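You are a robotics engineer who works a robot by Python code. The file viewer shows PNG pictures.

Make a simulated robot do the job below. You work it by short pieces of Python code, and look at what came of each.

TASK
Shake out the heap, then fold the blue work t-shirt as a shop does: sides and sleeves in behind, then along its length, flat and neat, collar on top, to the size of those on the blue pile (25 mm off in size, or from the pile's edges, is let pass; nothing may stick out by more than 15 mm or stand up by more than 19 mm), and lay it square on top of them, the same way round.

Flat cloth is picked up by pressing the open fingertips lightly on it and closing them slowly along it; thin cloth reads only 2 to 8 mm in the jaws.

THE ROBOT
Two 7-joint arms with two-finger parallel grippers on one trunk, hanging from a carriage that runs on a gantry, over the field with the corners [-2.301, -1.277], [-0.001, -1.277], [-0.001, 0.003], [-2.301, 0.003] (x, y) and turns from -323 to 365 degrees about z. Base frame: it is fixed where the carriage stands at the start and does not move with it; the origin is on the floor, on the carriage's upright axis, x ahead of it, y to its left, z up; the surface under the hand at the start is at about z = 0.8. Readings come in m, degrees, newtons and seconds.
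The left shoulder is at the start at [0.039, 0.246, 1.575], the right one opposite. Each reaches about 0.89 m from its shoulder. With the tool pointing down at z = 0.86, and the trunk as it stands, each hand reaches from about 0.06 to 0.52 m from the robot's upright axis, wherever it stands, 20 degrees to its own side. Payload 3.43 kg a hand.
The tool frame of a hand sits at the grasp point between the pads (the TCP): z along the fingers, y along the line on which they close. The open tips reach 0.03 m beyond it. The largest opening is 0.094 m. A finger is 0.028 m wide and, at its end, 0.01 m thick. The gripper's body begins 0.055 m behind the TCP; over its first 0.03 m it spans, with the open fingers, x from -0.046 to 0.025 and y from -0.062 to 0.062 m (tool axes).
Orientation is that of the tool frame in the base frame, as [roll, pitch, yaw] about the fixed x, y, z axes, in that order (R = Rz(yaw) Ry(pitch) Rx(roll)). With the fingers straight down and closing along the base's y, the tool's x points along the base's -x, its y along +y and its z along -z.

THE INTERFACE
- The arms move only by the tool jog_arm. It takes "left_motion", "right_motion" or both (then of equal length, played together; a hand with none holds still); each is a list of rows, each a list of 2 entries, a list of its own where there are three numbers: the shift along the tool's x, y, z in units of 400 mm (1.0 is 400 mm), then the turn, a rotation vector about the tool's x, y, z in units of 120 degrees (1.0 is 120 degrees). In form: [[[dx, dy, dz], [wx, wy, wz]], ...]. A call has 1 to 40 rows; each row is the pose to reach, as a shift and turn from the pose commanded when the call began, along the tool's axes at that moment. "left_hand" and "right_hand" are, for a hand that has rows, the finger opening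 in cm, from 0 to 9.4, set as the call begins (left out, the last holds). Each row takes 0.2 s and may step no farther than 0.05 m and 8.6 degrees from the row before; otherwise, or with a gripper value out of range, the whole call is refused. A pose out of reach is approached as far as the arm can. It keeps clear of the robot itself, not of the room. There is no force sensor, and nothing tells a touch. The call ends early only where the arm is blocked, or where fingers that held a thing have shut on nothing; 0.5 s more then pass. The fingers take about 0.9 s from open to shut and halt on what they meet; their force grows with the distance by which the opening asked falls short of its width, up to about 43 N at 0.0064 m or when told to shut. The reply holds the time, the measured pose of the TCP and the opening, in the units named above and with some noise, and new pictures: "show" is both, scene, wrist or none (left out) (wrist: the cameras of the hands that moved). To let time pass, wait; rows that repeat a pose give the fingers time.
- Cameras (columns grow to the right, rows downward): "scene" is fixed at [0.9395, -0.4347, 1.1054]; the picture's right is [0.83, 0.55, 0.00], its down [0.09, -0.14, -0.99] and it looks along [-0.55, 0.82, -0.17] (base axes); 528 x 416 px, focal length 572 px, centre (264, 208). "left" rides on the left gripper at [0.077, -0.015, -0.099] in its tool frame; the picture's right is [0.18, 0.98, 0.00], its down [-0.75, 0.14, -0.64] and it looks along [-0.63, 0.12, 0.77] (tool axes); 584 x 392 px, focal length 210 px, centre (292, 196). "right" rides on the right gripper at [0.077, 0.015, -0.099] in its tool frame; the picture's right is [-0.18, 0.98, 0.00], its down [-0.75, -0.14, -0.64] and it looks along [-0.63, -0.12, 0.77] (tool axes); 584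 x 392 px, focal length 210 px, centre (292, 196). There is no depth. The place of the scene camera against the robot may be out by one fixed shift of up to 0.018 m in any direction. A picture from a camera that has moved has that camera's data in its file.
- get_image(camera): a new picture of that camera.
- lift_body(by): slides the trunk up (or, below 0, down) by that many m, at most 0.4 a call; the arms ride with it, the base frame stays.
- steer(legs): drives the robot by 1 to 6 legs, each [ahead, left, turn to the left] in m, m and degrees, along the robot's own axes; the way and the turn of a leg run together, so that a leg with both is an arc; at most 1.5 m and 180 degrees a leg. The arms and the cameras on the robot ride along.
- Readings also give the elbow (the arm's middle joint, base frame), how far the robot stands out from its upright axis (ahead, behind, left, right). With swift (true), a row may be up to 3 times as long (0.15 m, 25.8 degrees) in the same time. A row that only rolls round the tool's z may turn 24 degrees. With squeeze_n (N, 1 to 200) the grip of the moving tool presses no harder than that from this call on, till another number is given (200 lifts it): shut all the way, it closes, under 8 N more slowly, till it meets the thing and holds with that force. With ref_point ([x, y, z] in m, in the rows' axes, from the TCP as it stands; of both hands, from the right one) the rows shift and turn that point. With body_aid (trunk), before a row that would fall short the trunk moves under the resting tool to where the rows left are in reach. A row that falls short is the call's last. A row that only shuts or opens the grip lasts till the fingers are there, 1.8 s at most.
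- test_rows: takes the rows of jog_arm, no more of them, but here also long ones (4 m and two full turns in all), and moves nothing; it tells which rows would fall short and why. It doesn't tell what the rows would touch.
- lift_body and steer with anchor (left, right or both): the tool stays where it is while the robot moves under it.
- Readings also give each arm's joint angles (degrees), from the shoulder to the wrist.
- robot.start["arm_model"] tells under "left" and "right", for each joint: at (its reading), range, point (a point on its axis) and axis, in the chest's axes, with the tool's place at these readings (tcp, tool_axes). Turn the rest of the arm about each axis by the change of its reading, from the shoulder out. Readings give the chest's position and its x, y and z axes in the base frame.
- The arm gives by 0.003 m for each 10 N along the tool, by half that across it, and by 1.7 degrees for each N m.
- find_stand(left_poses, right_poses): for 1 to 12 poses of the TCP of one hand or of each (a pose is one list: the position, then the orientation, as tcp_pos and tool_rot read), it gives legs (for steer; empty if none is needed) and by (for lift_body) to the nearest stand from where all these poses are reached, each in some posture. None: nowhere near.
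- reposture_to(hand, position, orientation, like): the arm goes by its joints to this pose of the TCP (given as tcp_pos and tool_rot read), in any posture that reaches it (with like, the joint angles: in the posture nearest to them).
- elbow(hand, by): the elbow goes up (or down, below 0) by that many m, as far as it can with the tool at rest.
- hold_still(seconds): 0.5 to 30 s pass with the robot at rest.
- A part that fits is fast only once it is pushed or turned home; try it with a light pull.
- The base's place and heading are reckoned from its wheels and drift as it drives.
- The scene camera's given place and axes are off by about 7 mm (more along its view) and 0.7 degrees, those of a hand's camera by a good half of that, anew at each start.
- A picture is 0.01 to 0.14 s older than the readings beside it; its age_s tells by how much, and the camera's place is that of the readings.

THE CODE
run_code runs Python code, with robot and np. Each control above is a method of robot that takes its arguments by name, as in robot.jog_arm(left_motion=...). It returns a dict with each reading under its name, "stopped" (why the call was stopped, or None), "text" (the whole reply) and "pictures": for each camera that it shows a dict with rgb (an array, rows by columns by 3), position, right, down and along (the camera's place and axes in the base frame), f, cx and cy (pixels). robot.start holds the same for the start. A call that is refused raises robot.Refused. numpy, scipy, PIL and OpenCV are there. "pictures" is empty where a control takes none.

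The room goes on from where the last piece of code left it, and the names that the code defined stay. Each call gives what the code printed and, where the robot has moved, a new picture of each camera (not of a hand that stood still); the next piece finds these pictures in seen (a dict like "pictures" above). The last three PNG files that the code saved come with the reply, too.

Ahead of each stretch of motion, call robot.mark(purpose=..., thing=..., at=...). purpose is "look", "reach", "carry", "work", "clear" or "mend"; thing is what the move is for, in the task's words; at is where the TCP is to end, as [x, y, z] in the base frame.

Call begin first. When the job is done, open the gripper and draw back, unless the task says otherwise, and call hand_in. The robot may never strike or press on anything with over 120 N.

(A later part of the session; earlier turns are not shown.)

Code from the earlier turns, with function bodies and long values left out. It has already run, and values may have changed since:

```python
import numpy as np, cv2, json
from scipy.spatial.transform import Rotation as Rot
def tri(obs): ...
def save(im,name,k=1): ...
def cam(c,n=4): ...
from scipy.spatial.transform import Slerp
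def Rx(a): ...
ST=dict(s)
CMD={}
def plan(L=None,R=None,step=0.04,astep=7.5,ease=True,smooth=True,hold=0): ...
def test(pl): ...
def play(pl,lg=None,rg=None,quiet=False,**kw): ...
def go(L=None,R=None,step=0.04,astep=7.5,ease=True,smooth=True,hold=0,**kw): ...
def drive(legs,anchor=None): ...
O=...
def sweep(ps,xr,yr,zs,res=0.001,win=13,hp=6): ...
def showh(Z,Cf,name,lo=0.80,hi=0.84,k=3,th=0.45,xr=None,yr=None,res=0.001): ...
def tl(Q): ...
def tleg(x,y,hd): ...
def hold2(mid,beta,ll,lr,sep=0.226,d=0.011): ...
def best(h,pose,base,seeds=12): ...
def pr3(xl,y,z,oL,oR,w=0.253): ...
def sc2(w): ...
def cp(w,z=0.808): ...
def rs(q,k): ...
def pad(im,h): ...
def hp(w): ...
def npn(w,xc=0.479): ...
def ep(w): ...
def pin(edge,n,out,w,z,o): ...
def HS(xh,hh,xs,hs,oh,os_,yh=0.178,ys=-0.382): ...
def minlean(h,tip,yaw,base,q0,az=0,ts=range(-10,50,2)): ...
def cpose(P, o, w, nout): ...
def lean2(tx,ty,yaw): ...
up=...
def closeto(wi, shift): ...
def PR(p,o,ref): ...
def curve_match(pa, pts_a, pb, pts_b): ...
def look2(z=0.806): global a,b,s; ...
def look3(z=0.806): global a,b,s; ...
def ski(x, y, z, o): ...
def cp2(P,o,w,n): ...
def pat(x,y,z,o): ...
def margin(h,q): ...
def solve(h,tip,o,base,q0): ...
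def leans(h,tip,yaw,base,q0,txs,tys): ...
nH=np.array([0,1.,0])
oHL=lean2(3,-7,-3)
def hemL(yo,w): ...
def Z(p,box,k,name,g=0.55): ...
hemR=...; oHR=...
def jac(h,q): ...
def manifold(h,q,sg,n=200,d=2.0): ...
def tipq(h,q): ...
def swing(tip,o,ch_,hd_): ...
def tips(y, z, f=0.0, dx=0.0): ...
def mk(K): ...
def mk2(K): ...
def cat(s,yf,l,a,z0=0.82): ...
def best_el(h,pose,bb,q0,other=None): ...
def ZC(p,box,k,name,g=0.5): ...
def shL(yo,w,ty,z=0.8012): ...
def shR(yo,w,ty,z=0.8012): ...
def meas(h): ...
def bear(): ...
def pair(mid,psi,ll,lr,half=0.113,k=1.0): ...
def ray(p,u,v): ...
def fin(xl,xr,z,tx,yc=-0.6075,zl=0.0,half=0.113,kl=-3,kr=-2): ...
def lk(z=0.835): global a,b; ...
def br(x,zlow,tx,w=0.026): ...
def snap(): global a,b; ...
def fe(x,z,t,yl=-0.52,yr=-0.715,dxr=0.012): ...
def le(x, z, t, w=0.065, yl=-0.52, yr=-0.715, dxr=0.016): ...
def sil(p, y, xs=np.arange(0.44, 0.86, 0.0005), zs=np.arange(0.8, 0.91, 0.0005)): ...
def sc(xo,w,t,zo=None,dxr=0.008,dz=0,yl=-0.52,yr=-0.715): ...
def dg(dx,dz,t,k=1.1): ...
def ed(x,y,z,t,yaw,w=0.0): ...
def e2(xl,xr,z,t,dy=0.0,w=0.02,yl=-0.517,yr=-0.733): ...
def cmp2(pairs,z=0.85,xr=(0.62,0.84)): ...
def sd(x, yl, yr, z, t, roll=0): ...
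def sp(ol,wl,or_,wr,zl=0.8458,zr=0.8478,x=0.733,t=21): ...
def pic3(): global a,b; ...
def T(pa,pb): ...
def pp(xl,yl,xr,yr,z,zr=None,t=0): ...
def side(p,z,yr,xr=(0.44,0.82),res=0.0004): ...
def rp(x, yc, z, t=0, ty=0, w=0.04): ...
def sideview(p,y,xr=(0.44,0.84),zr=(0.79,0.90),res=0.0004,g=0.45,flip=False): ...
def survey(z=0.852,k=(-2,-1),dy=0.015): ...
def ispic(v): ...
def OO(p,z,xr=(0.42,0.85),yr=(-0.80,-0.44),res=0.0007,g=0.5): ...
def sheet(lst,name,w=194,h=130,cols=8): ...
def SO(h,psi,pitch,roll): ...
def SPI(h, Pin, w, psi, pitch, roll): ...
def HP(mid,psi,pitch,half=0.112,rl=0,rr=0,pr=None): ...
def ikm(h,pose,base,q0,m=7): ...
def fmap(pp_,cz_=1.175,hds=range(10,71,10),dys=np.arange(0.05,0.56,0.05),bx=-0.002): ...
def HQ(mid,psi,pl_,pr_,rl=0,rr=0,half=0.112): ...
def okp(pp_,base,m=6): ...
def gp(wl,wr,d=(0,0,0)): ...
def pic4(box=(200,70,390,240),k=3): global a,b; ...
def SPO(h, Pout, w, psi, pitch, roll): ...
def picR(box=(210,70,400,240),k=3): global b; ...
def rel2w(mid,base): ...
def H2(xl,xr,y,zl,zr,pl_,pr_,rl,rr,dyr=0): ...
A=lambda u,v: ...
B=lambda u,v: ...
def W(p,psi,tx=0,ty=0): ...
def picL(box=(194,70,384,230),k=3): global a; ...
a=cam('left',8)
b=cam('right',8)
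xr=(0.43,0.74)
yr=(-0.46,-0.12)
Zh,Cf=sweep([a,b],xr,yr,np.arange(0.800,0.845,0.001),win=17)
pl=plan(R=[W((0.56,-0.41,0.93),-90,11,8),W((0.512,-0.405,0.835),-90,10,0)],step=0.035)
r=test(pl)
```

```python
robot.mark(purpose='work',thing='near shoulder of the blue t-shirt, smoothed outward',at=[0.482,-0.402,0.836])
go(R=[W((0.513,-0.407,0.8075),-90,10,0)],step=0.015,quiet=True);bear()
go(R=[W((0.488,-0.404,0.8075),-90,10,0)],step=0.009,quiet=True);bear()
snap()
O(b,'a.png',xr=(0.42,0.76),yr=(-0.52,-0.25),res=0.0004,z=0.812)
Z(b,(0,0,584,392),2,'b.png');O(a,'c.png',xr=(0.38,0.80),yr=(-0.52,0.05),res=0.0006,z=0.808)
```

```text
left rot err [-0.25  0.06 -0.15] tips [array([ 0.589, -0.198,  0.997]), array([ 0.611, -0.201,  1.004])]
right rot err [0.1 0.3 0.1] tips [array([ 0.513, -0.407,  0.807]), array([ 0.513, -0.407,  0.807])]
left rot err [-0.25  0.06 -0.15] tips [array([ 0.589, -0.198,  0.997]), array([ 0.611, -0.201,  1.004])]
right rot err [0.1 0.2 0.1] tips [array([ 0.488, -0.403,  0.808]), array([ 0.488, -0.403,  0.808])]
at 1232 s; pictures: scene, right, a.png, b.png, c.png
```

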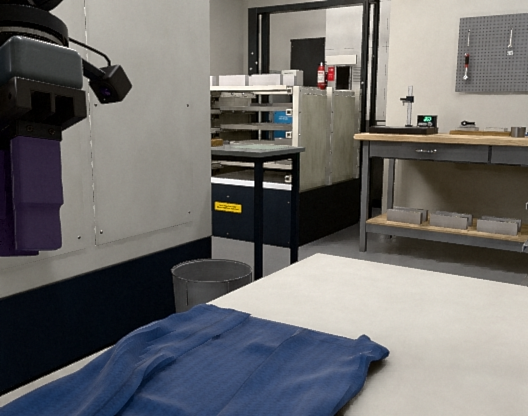

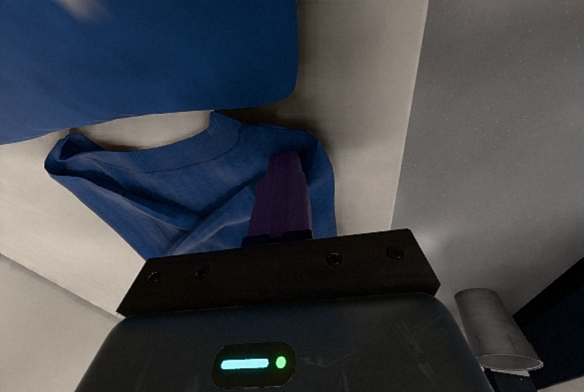

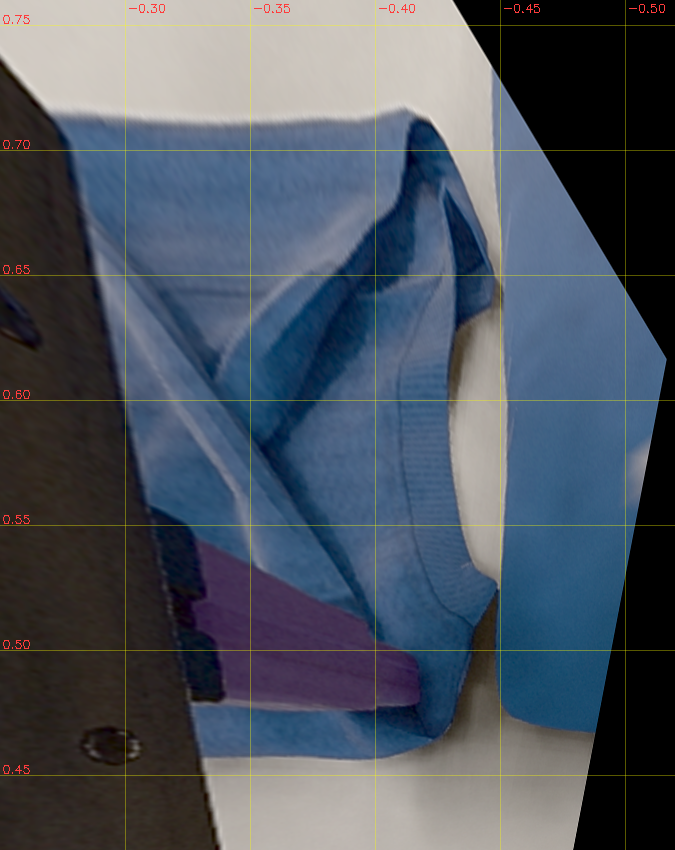

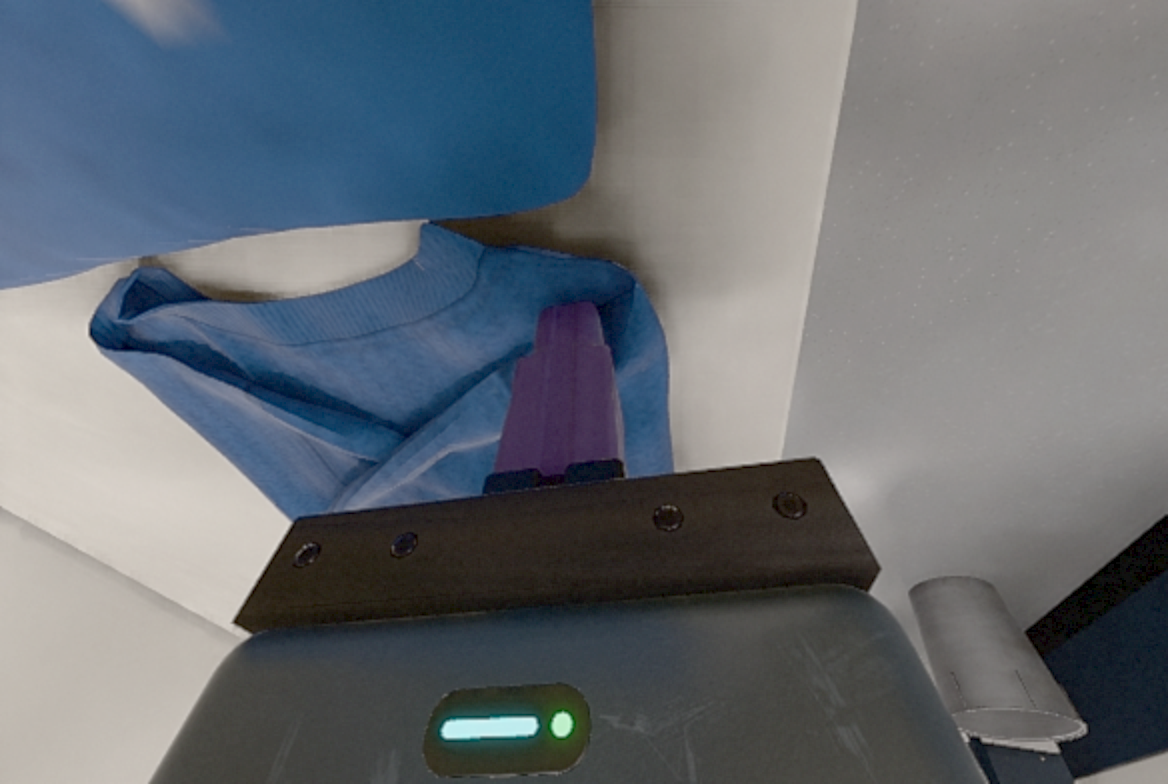

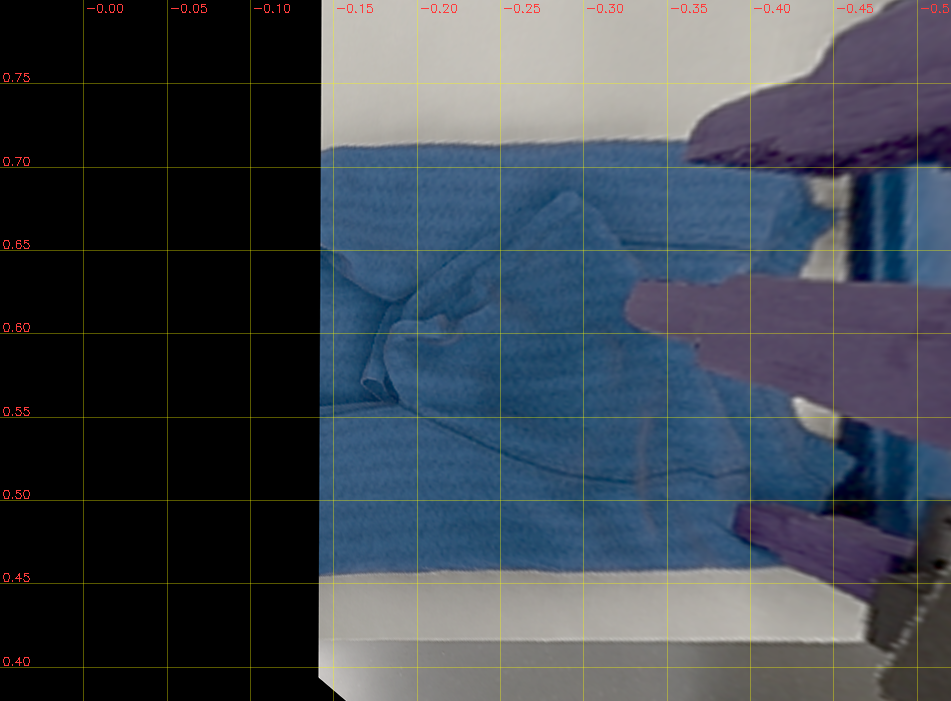

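```python
robot.mark(purpose='reach',thing='far collar tip of the blue t-shirt',at=[0.645,-0.415,0.89])
pl=plan(R=[W((0.492,-0.404,0.85),-90,10,0),W((0.58,-0.41,0.885),-90,15,0),W((0.652,-0.415,0.865),-90,18,0)],step=0.035)
r=test(pl)
if 'every row' in r['text']:
    b0=b
    play(pl); snap()
    O(b,'a.png',xr=(0.52,0.76),yr=(-0.50,-0.3),res=0.0003,z=0.812)
    Z(b,(180,40,420,220),4,'b.png');Z(a,(200,120,380,220),5,'c.png')
```

```text
8 rows: every row is in reach
left [0.5922, -0.1934, 1.0285] err [0.3 0.6 0.2] 0.3 grip 0.0235 q [107.5, 13.0, -101.1, 73.2, -68.5, 13.5, 44.1] elb [0.296, 0.042, 1.275]
right [0.6432, -0.4145, 0.8932] err [ 0.5  0.5 -0.3] 0.4 grip 0.0 q [102.0, 29.4, -116.0, 82.4, -63.5, -2.9, 63.2] elb [0.397, -0.632, 1.23]
chest [-0.0106, -0.31, 1.1795] base [-0.0118, -0.31, 10.1] t 1233.5
at 1234 s; pictures: scene, right, a.png, b.png, c.png
```

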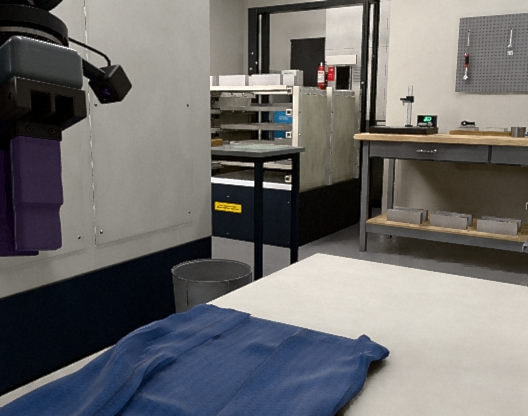

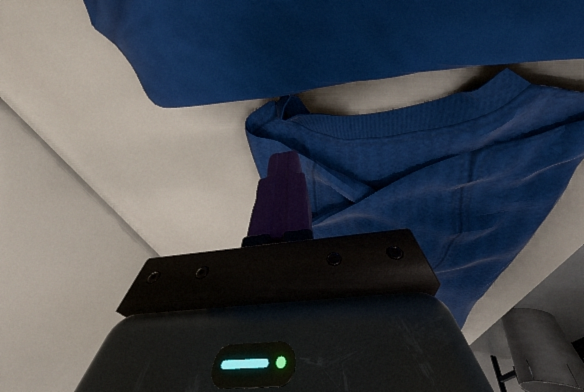

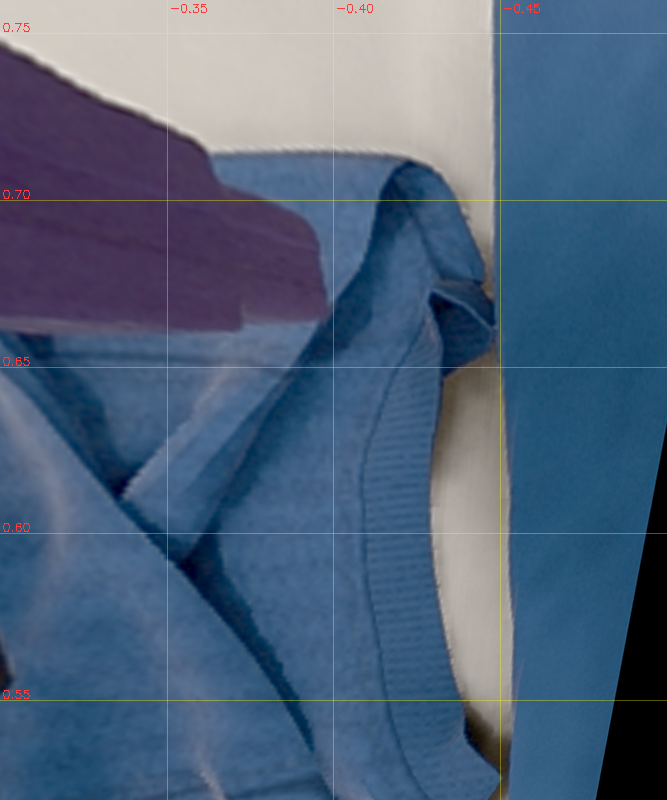

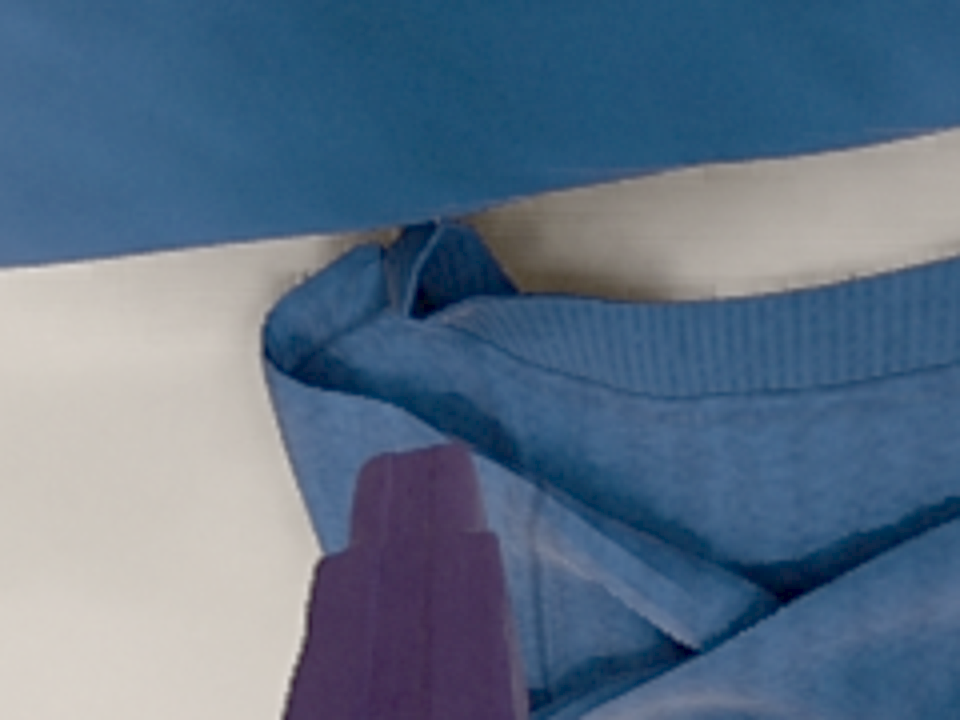

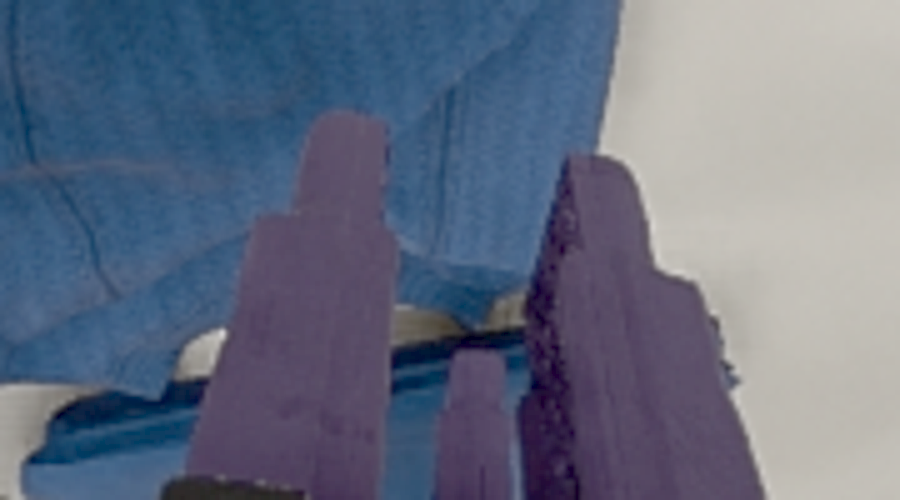

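```python
robot.mark(purpose='work',thing='far collar tip of the blue t-shirt, patted flat',at=[0.662,-0.428,0.836])
pl=plan(R=[W((0.664,-0.412,0.835),-90,17,0),W((0.669,-0.422,0.817),-90,16,0),W((0.671,-0.428,0.8065),-90,16,0)],step=0.015,hold=1)
r=test(pl)
if 'every row' in r['text']:
    play(pl,quiet=True);bear()
    robot.mark(purpose='reach',thing='ridge of the far sleeve',at=[0.645,-0.385,0.89])
    go(R=[W((0.668,-0.426,0.84),-90,16,0),W((0.655,-0.385,0.865),-90,17,0)],step=0.03)
    snap()
    O(b,'a.png',xr=(0.52,0.76),yr=(-0.50,-0.3),res=0.0003,z=0.812)
    Z(b,(180,0,420,220),4,'b.png')
```

```text
7 rows: every row is in reach
left rot err [-0.25  0.06 -0.15] tips [array([ 0.589, -0.198,  0.997]), array([ 0.611, -0.201,  1.004])]
right rot err [-0.2  0.1  0.1] tips [array([ 0.671, -0.427,  0.806]), array([ 0.671, -0.427,  0.806])]
left [0.5925, -0.1933, 1.0286] err [0.6 0.7 0.3] 0.3 grip 0.0235 q [107.5, 13.0, -101.1, 73.2, -68.4, 13.5, 44.1] elb [0.296, 0.042, 1.275]
right [0.6461, -0.3839, 0.8938] err [-0.1  1.1  0.1] 0.1 grip 0.0 q [101.6, 24.5, -116.1, 78.5, -63.8, -0.8, 64.9] elb [0.404, -0.603, 1.231]
chest [-0.0104, -0.3099, 1.1797] base [-0.0118, -0.3101, 10.1] t 1236.8
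at 1237 s; pictures: scene, right, a.png, b.png
```

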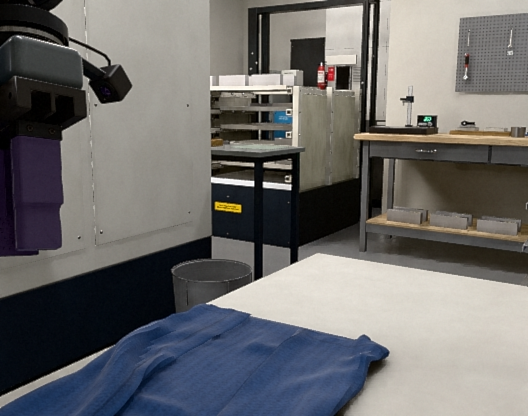

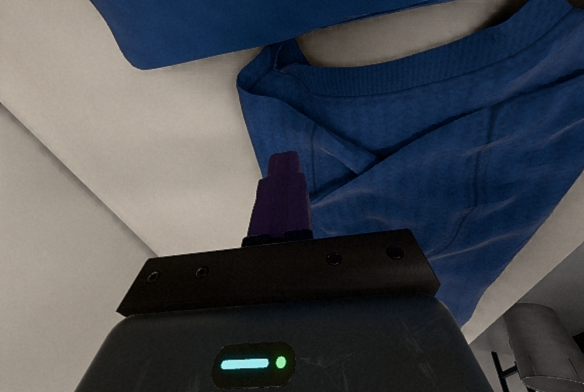

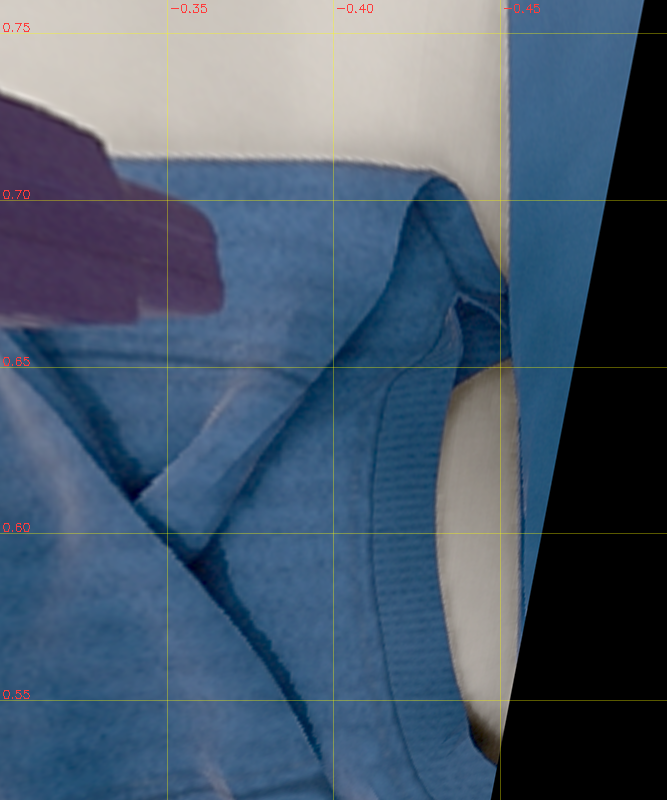

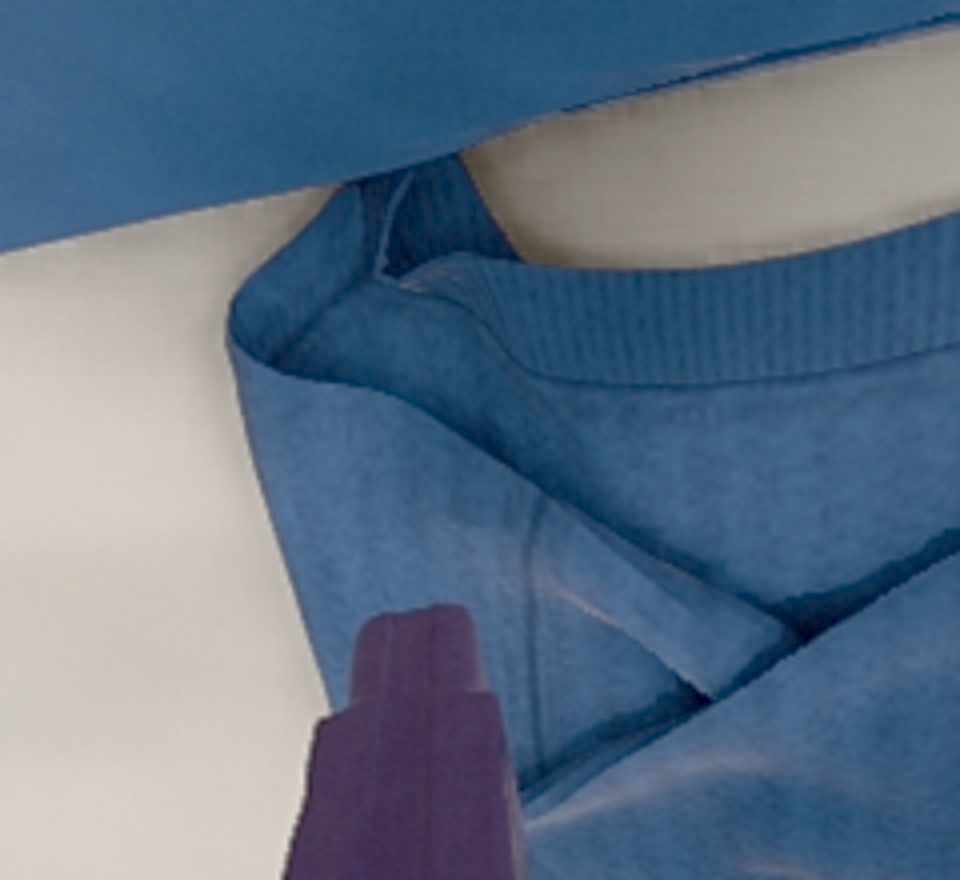

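```python
robot.mark(purpose='work',thing='sleeves of the blue t-shirt, patted flat',at=[0.59,-0.21,0.87])
def RP(x,y,z): return W((x,y,z),-90,10+ (x-0.5)*45,4+max(0,(y+0.35))*40)
pts=[(0.632,-0.358,0.8095),(0.575,-0.325,0.8125),(0.535,-0.275,0.8105),(0.60,-0.205,0.8135)]
Rk=[]
for x,y,z in pts: Rk+= [RP(x,y,z+0.03),RP(x,y,z),RP(x,y,z+0.03)]
Rk+=[RP(0.61,-0.17,0.93)]
n=len(Rk)
L0=CMD['left'];L1=W((0.52,0.13,0.97),90,14,6)
sl=Slerp([0,1],Rot.from_matrix([L0[1],L1[1]]))
Lk=[(L0[0]+(L1[0]-L0[0])*min(1,(i+1)/8),sl(min(1,(i+1)/8)).as_matrix()) for i in range(n)]
pl=plan(L=Lk,R=Rk,step=0.022)
r=test(pl)
print(min(p[0][2] for p in pl['right']))
print(np.array([p[0]+p[1][:,2]*0.03 for p in pl['right']]).round(3))
```

```text
32 rows: every row is in reach
0.841718246841299
[[ 0.648 -0.377  0.86 ]
 [ 0.636 -0.363  0.849]
 [ 0.632 -0.358  0.834]
 [ 0.632 -0.358  0.814]
 [ 0.632 -0.358  0.813]
 [ 0.632 -0.358  0.833]
 [ 0.625 -0.354  0.841]
 [ 0.606 -0.343  0.842]
 [ 0.587 -0.332  0.842]
 [ 0.575 -0.325  0.841]
 [ 0.575 -0.325  0.82 ]
 [ 0.575 -0.325  0.815]
 [ 0.575 -0.325  0.835]
 [ 0.571 -0.32   0.842]
 [ 0.557 -0.303  0.842]
 [ 0.544 -0.286  0.841]
 [ 0.535 -0.275  0.839]
 [ 0.535 -0.275  0.824]
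 [ 0.535 -0.275  0.818]
 [ 0.535 -0.275  0.839]
 [ 0.549 -0.26   0.842]
 [ 0.564 -0.243  0.843]
 [ 0.579 -0.227  0.843]
 [ 0.594 -0.211  0.843]
 [ 0.6   -0.205  0.83 ]
 [ 0.6   -0.205  0.819]
 [ 0.6   -0.205  0.841]
 [ 0.601 -0.203  0.862]
 [ 0.602 -0.197  0.883]
 [ 0.605 -0.188  0.903]
 [ 0.608 -0.176  0.921]
 [ 0.61  -0.17   0.93 ]]
at 1237 s; pictures: scene
```

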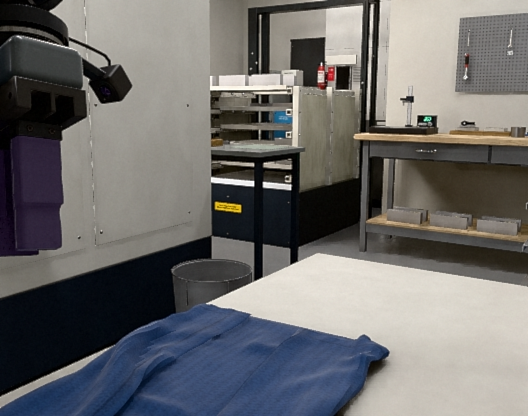

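```python
def interp(g0,g1,n,ease=False):
    sl=Slerp([0,1],Rot.from_matrix([g0[1],g1[1]]));u=np.arange(1,n+1)/n
    if ease: u=0.5-0.5*np.cos(np.pi*u)
    return [(g0[0]+(g1[0]-g0[0])*t,sl(t).as_matrix()) for t in u]
def patrows(g0,F,pts,h=0.03,step=0.04):
    out=[];cur=g0
    for x,y,z in pts:
        top=F(x,y,z+h);n=max(1,int(np.ceil(np.linalg.norm(top[0]-cur[0])/step)),int(np.ceil(np.degrees(Rot.from_matrix(top[1]@cur[1].T).magnitude())/7.5)))
        out+=interp(cur,top,n)+[F(x,y,z+0.008),F(x,y,z),F(x,y,z),F(x,y,z+h*0.8)];cur=out[-1]
    return out
Rr=patrows(CMD['right'],RP,pts);Rr+=interp(Rr[-1],RP(0.61,-0.17,0.93),4)
Lr=interp(L0,L1,16,True);Lr+=[Lr[-1]]*(len(Rr)-len(Lr))
pl={'left':Lr,'right':Rr}
r=test(pl)
if 'every row' in r['text']:
    play(pl); snap();s=cam('scene',3)
    O(b,'a.png',xr=(0.38,0.80),yr=(-0.35,0.25),res=0.0006,z=0.808)
    O(a,'b.png',xr=(0.38,0.80),yr=(-0.25,0.35),res=0.0006,z=0.808);Z(s,(0,200,528,416),2,'c.png')
```

```text
29 rows: every row is in reach
left [0.5128, 0.1276, 0.9991] err [0.  0.6 0.1] 0.4 grip 0.0235 q [115.9, 45.4, -116.4, 88.3, -73.9, 6.2, 31.5] elb [0.181, 0.199, 1.279]
right [0.6026, -0.1753, 0.9585] err [0.2 0.3 0. ] 0.2 grip 0.0 q [102.6, 3.1, -106.6, 65.4, -65.8, 7.0, 75.2] elb [0.399, -0.475, 1.244]
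chest [-0.0106, -0.3101, 1.1786] base [-0.0118, -0.3101, 10.1] t 1243.1
at 1243 s; pictures: scene, right, left, a.png, b.png, c.png
```

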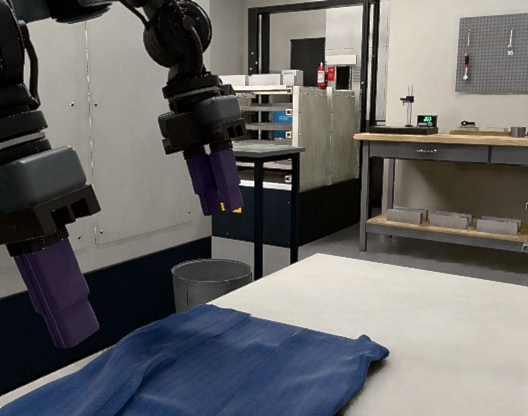

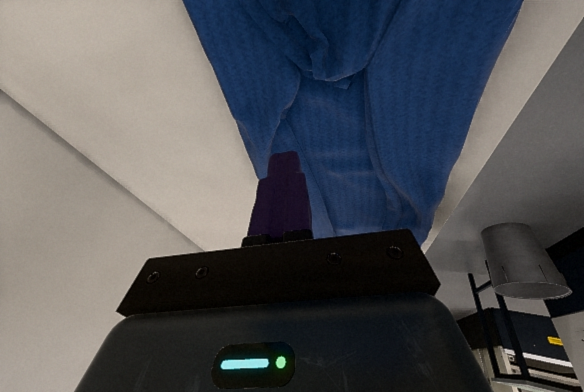

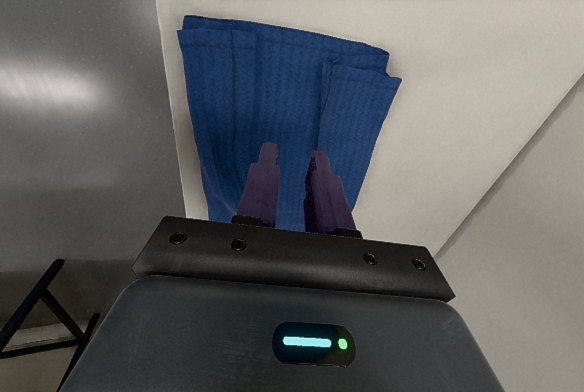

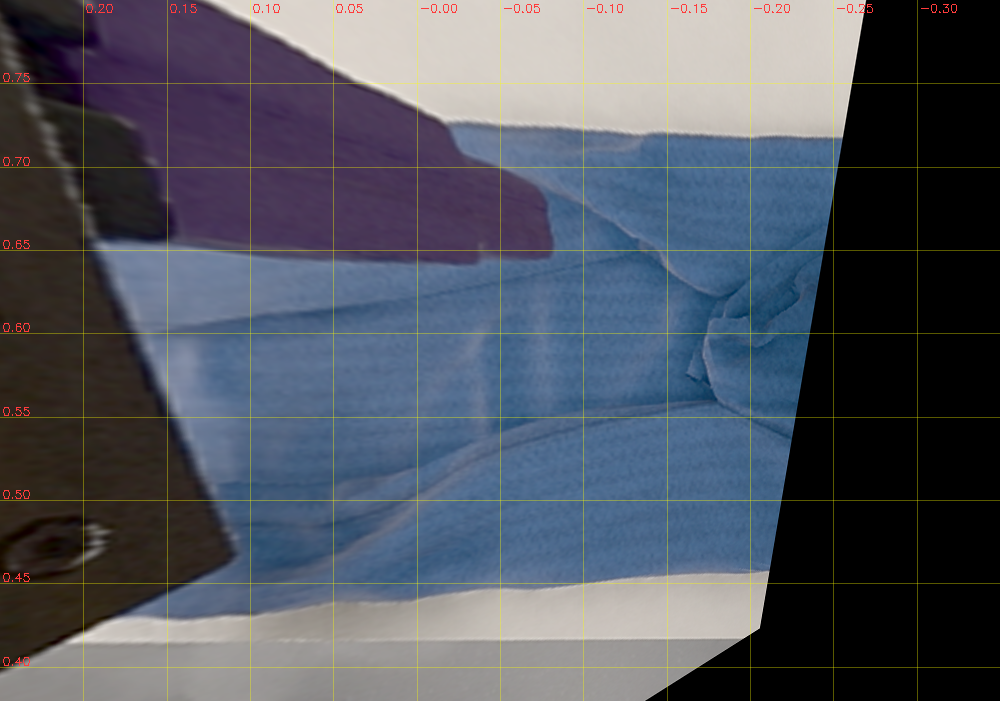

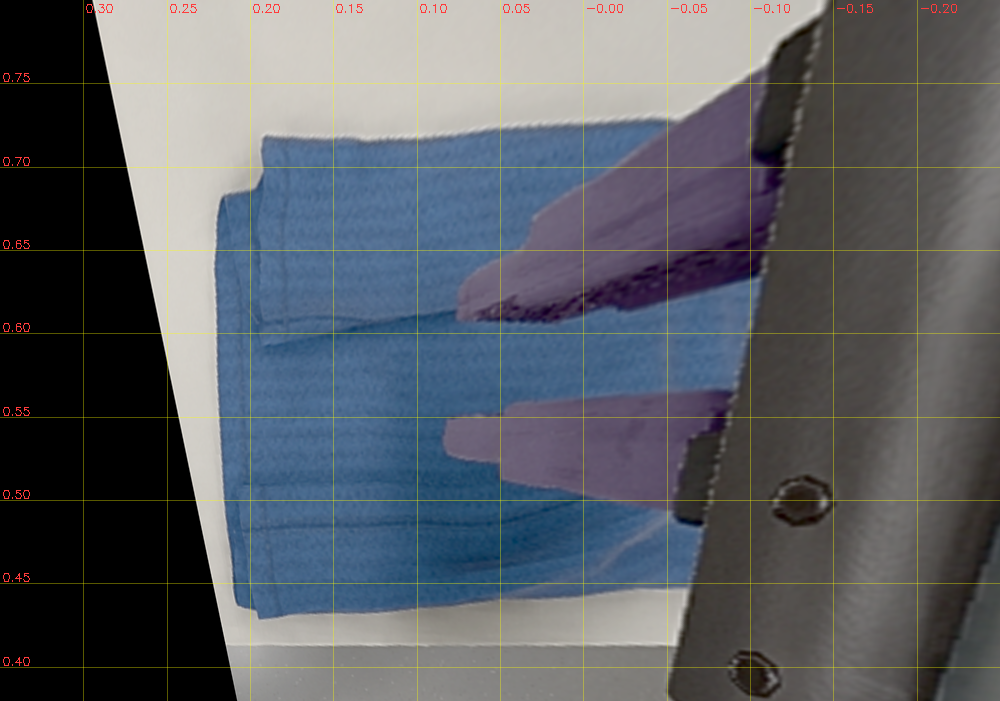

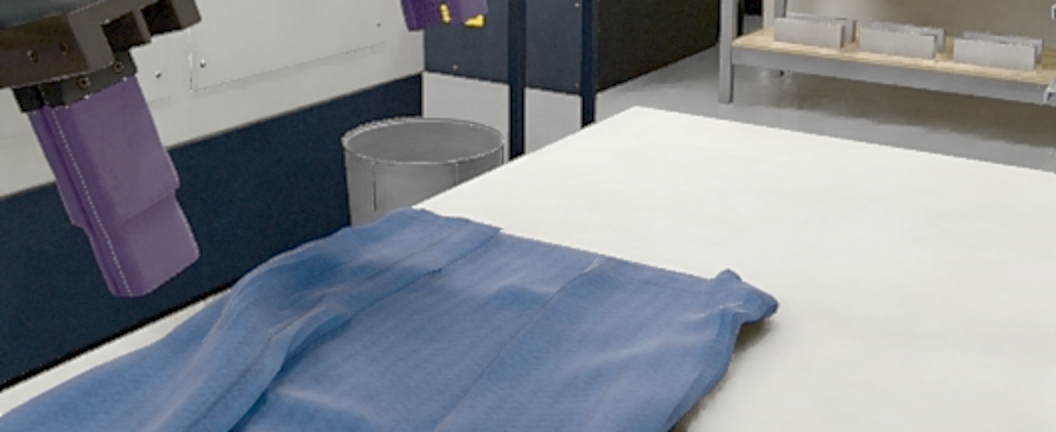

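```python
a=cam('left',8);s=cam('scene',8)
ZC(a,(160,0,420,160),4,'a.png');ZC(s,(120,280,400,416),4,'b.png');ZC(b,(190,20,470,250),3,'c.png')
```

```text
at 1243 s; pictures: a.png, b.png, c.png
```

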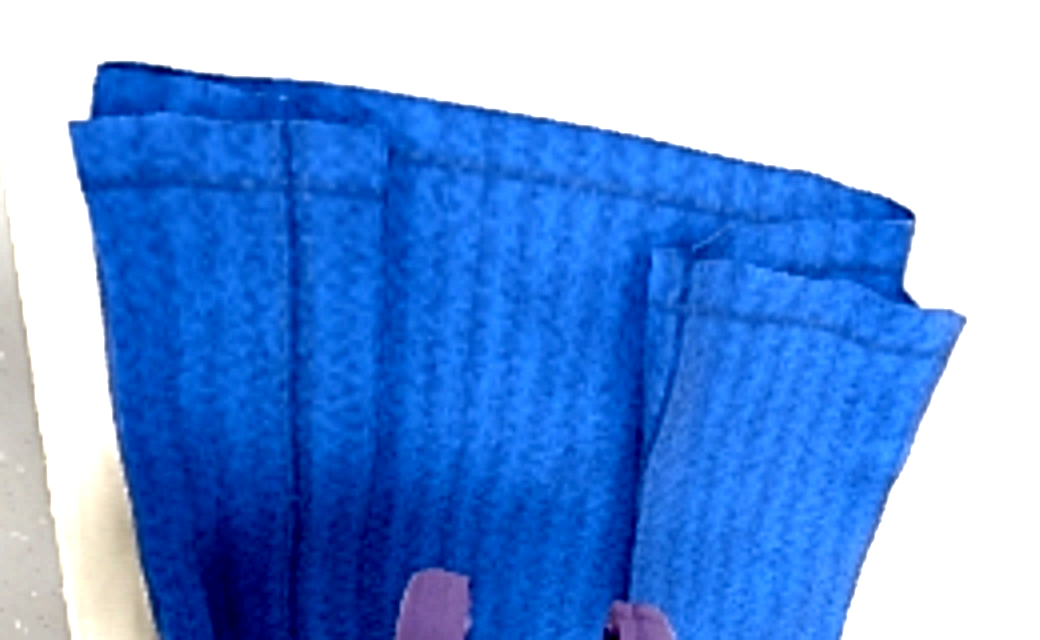

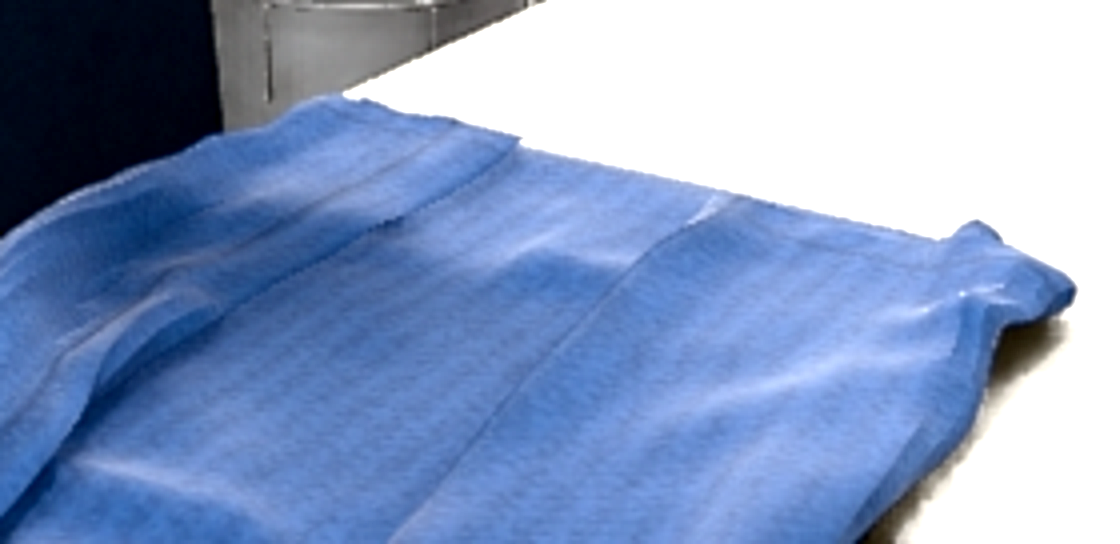

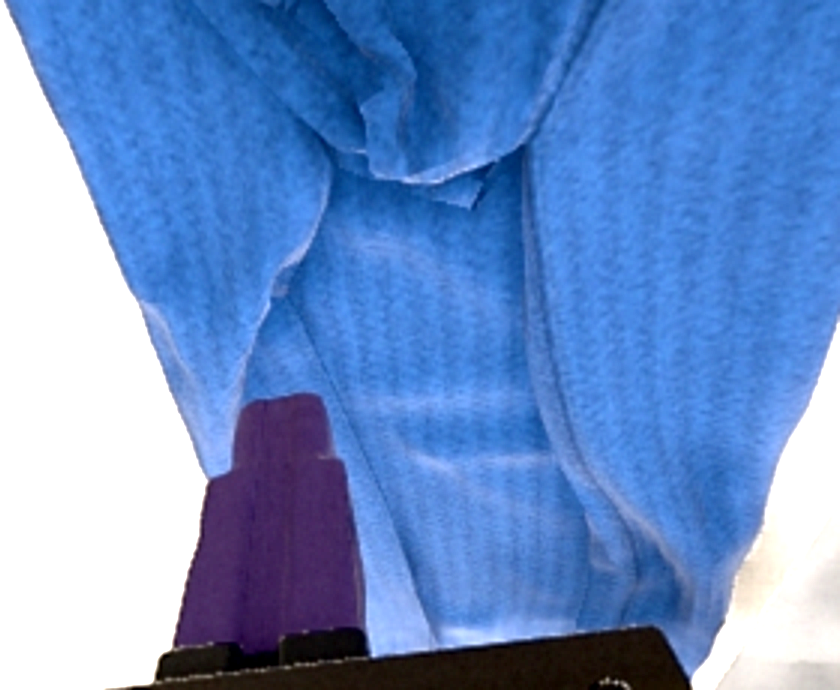

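```python
QL0=np.array(ST['left_joint angles']);QR0=np.array(ST['right_joint angles'])
for base in [(-0.012,-0.02,0,1.18),(-0.012,-0.02,10,1.18),(-0.012,-0.02,20,1.18),(-0.012,-0.1,10,1.18),(-0.012,-0.1,20,1.18),(-0.012,-0.01,30,1.18),(-0.012,-0.31,10,1.18)]:
    print(base,[okp((W((0.488,0.18,0.8065),90,0,0),W((0.655,-0.07,0.807),-90,t,0)),base) for t in (8,12,16,20)],
     [okp((W((0.54,0.18,0.8065),90,3,0),W((0.625,-0.07,0.807),-90,t,0)),base) for t in (8,12,16,20)])
print(oHL,oHR,nH)
```

```text
(-0.012, -0.02, 0, 1.18) ['15', '16', '16', '16'] ['14', '14', '14', '14']
(-0.012, -0.02, 10, 1.18) ['17', '16', '16', '16'] ['15', '15', '14', '14']
(-0.012, -0.02, 20, 1.18) ['17', '17', '16', '16'] ['15', '14', '14', '14']
(-0.012, -0.1, 10, 1.18) ['16', '16', '16', '16'] ['14', '14', '14', '14']
(-0.012, -0.1, 20, 1.18) ['17', '16', '16', '16'] ['14', '14', '14', '14']
(-0.012, -0.01, 30, 1.18) ['17', '17', '16', '16'] ['l', 'l', 'l', 'l']
(-0.012, -0.31, 10, 1.18) ['r', 'r', 'r', 'r'] ['r', 'r', 'r', 'r']
[[-0.997  0.055  0.052]
 [ 0.049  0.991 -0.122]
 [-0.058 -0.119 -0.991]] [[ 0.989 -0.01   0.146]
 [ 0.01  -0.99  -0.138]
 [ 0.146  0.138 -0.98 ]] [0. 1. 0.]
at 1243 s; pictures: none, as the robot has not moved
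```

```python
for base in [(-0.012,-0.03,10,1.18),(-0.012,-0.03,15,1.18),(-0.012,-0.03,20,1.18),(-0.012,-0.03,25,1.18)]:
    print(base,[okp((W((0.488,0.18,0.8065),90,0,0),W((0.655,-0.07,0.807),-90,t,0)),base) for t in (0,4,8)])
for hd in (15,20,25,30,35,40):
    base=(-0.012,-0.02,hd,1.18)
    print(hd,[okp((hemL(y,0.04),hemR(y,0.04)),base) for y in (0.18,0.22,0.26,0.30)],
      [okp((W((0.48,y,0.802),180,12,0),W((0.69,y,0.802),0,18,0)),base) for y in (0.18,0.22,0.26,0.30)])
```

```text
(-0.012, -0.03, 10, 1.18) ['17', '17', '17']
(-0.012, -0.03, 15, 1.18) ['17', '17', '17']
(-0.012, -0.03, 20, 1.18) ['18', '17', '17']
(-0.012, -0.03, 25, 1.18) ['18', '18', '17']
15 ['r', 'r', 'r', 'r'] ['r', 'r', 'r', 'r']
20 ['r', 'r', 'r', 'r'] ['r', 'r', 'r', 'r']
25 ['r', 'r', 'r', 'r'] ['2', 'r', 'r', 'r']
30 ['r', 'r', 'r', 'r'] ['4', 'r', 'r', 'r']
35 ['1', 'r', 'r', 'r'] ['5', '4', 'r', 'r']
40 ['l', '1', 'r', 'r'] ['6', '5', '4', 'r']
at 1243 s; pictures: none, as the robot has not moved
```

```python
robot.mark(purpose='reach',thing='side flaps of the blue t-shirt',at=[0.51,0.13,1.0])
r=drive([tleg(-0.03,-0.03,20)],anchor='both');print(r['text'][:300])
```

```text
left [0.5122, 0.1247, 0.9989] err [0. 0. 0.] 0.0 grip 0.0235 q [110.5, -0.8, -106.6, 74.9, -75.9, 9.2, 55.7] elb [0.236, 0.288, 1.289]
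right [0.6032, -0.1778, 0.9587] err [0. 0. 0.] 0.0 grip 0.0 q [109.7, 61.3, -110.5, 102.0, -67.9, 1.2, 60.6] elb [0.362, -0.455, 1.232]
chest [-0.0288, -0.0343, 1.1792] base [-0.0255, -0.0337, 20.1] t 1249.2
clock: 1249.2
left_tcp_pos: [0.5122, 0.1247, 0.9989]
left_tool_rot: [165.9, -5.8, 90.8]
left_grip_width: 0.0235
left_joint angles: [110.5, -0.8, -106.6, 74.9, -75.9, 9.2, 55.7]
left_elbow: [0.236, 0.288, 1.289]
right_tcp_pos: [0.6032, -0.1778, 0.9587]
right_tool_rot: [-165.0, 11.1, -88.1]
right_grip
at 1249 s; pictures: scene
```

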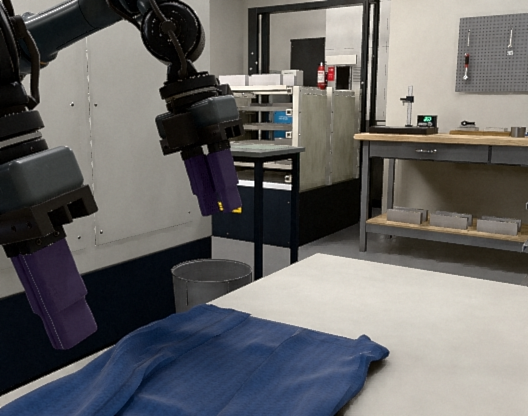

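```python
robot.mark(purpose='reach',thing='side flaps of the blue t-shirt',at=[0.488,0.178,0.88])
pl=plan(L=[W((0.488,0.175,0.85),90,0,0)],R=[W((0.655,-0.075,0.86),-90,3,0)],step=0.035)
r=test(pl)
if 'every row' in r['text']:
    play(pl,lg=2.4,rg=2.4); snap();s=cam('scene',3)
    O(b,'a.png',xr=(0.52,0.78),yr=(-0.22,0.12),res=0.0004,z=0.808)
    O(a,'b.png',xr=(0.38,0.64),yr=(0.0,0.3),res=0.0004,z=0.808);Z(b,(150,0,450,240),3,'c.png')
```

```text
5 rows: every row is in reach
left [0.4877, 0.1744, 0.8799] err [-0.3 -0.6 -0.1] 0.1 grip 0.0235 q [101.8, 1.7, -118.5, 69.8, -67.1, 20.6, 49.2] elb [0.245, 0.31, 1.235]
right [0.6535, -0.0752, 0.8902] err [ 0.1 -0.2  0.2] 0.2 grip 0.024 q [99.1, 27.2, -114.9, 63.4, -73.2, 14.0, 57.0] elb [0.432, -0.266, 1.217]
chest [-0.0286, -0.0346, 1.1798] base [-0.0255, -0.0337, 20.1] t 1250.7
at 1251 s; pictures: scene, right, left, a.png, b.png, c.png
```

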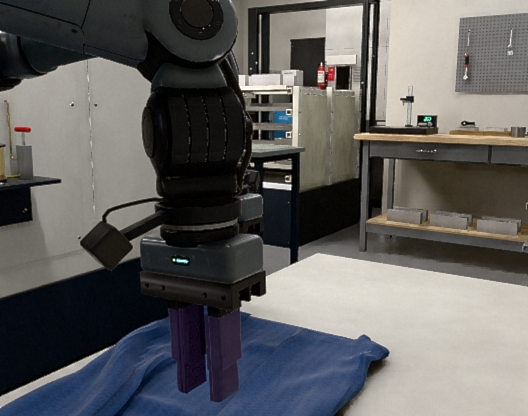

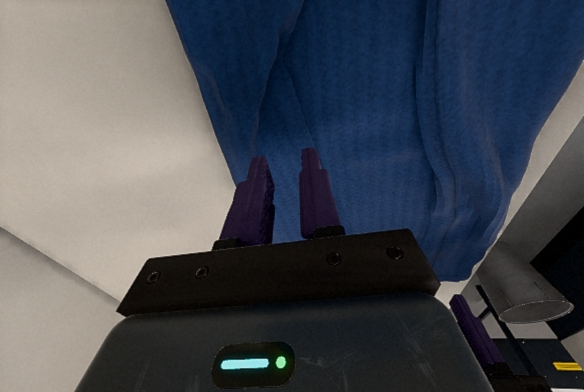

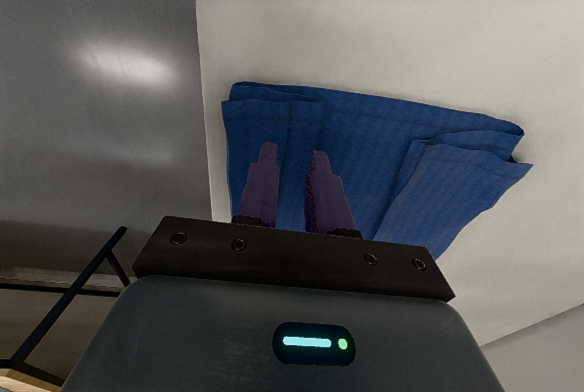

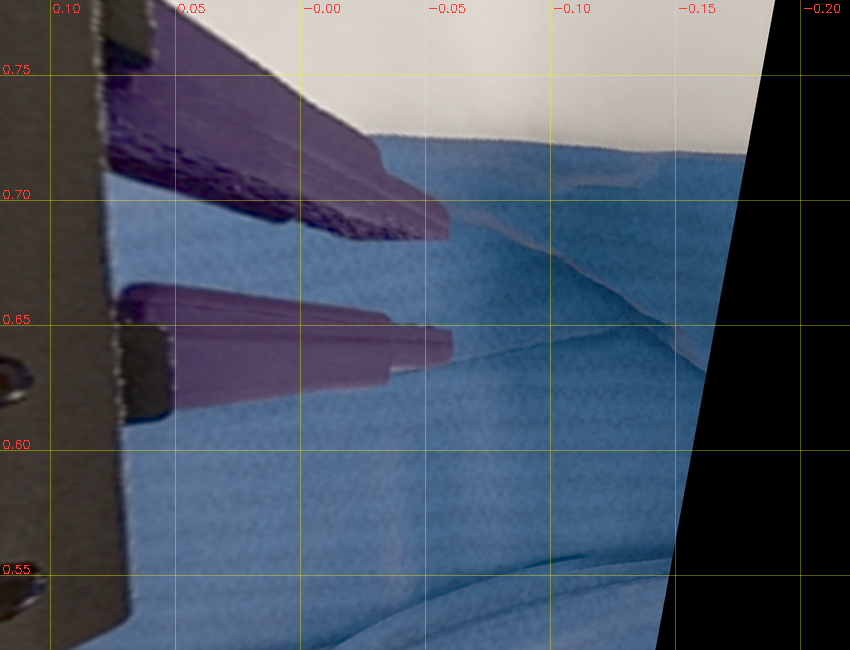

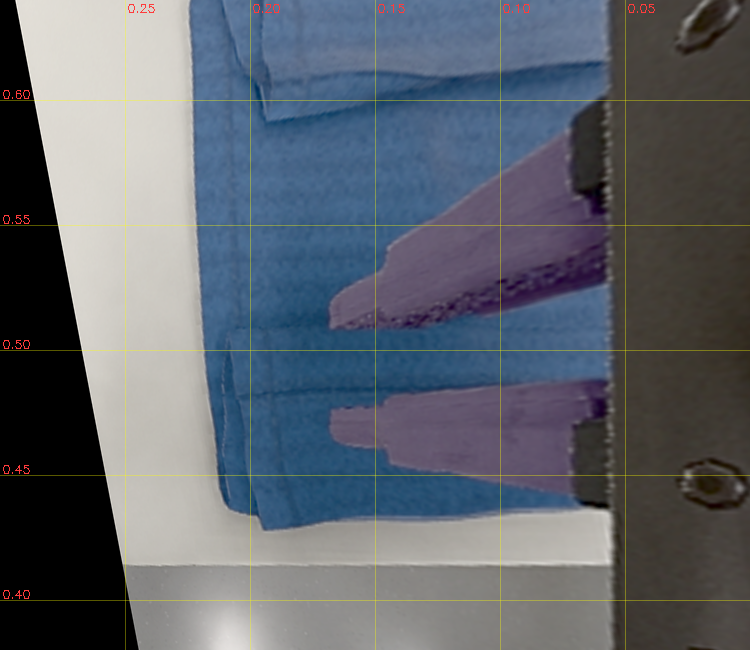

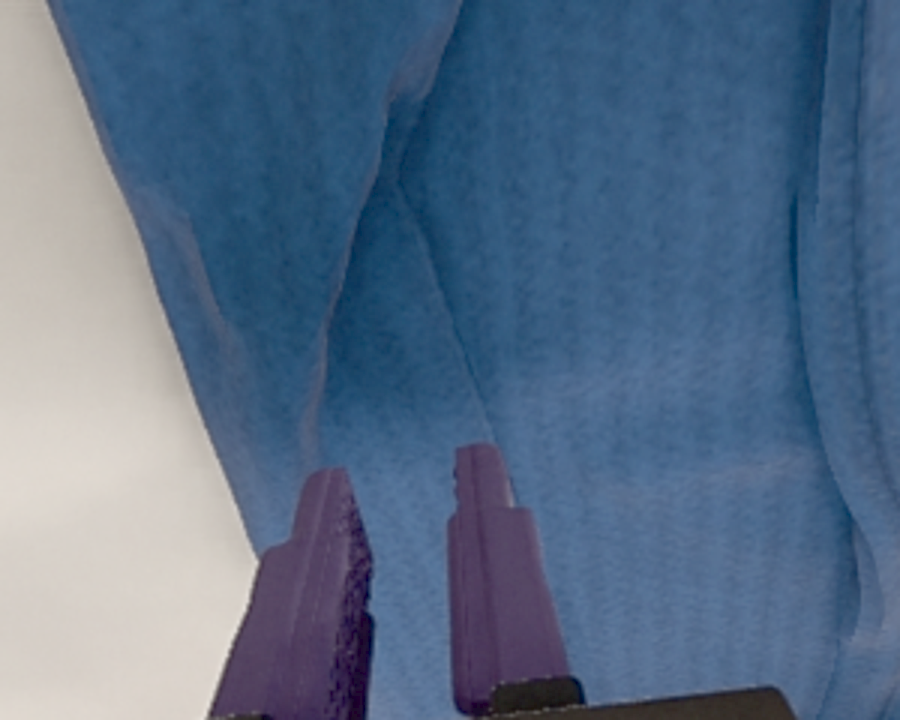

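```python
robot.mark(purpose='reach',thing='side flaps of the blue t-shirt',at=[0.488,0.183,0.836])
gl=W((0.489,0.183,0.8062),90,0,0);gr=W((0.660,-0.078,0.8066),-90,2,0)
pl=plan(L=[up(gl,(0,0,0.012)),gl],R=[up(gr,(0,0,0.012)),gr],step=0.02)
play(pl,quiet=True);bear()
im1=pic4((200,70,390,240),3)
play({'left':[gl],'right':[gr]},lg=0,rg=0,squeeze_n=7)
im2=pic4((200,70,390,240),3);save(np.vstack([im1,im2]),'a.png')
```

```text
left rot err [-0.  -0.   0.1] tips [array([0.478, 0.183, 0.806]), array([0.501, 0.183, 0.806])]
right rot err [-0.  -0.   0.2] tips [array([ 0.672, -0.078,  0.807]), array([ 0.648, -0.078,  0.806])]
left [0.4895, 0.1829, 0.8367] err [ 0.5 -0.1  0.5] 0.1 grip 0.0 q [97.3, 1.1, -120.5, 66.6, -64.5, 18.4, 47.6] elb [0.249, 0.308, 1.207]
right [0.6594, -0.0785, 0.8373] err [ 0.4 -0.5  0.7] 0.1 grip 0.0 q [93.3, 25.1, -115.9, 57.2, -69.4, 14.0, 54.5] elb [0.434, -0.252, 1.185]
chest [-0.0286, -0.0344, 1.1798] base [-0.0255, -0.0337, 20.1] t 1257.0
at 1257 s; pictures: scene, right, left, a.png
```

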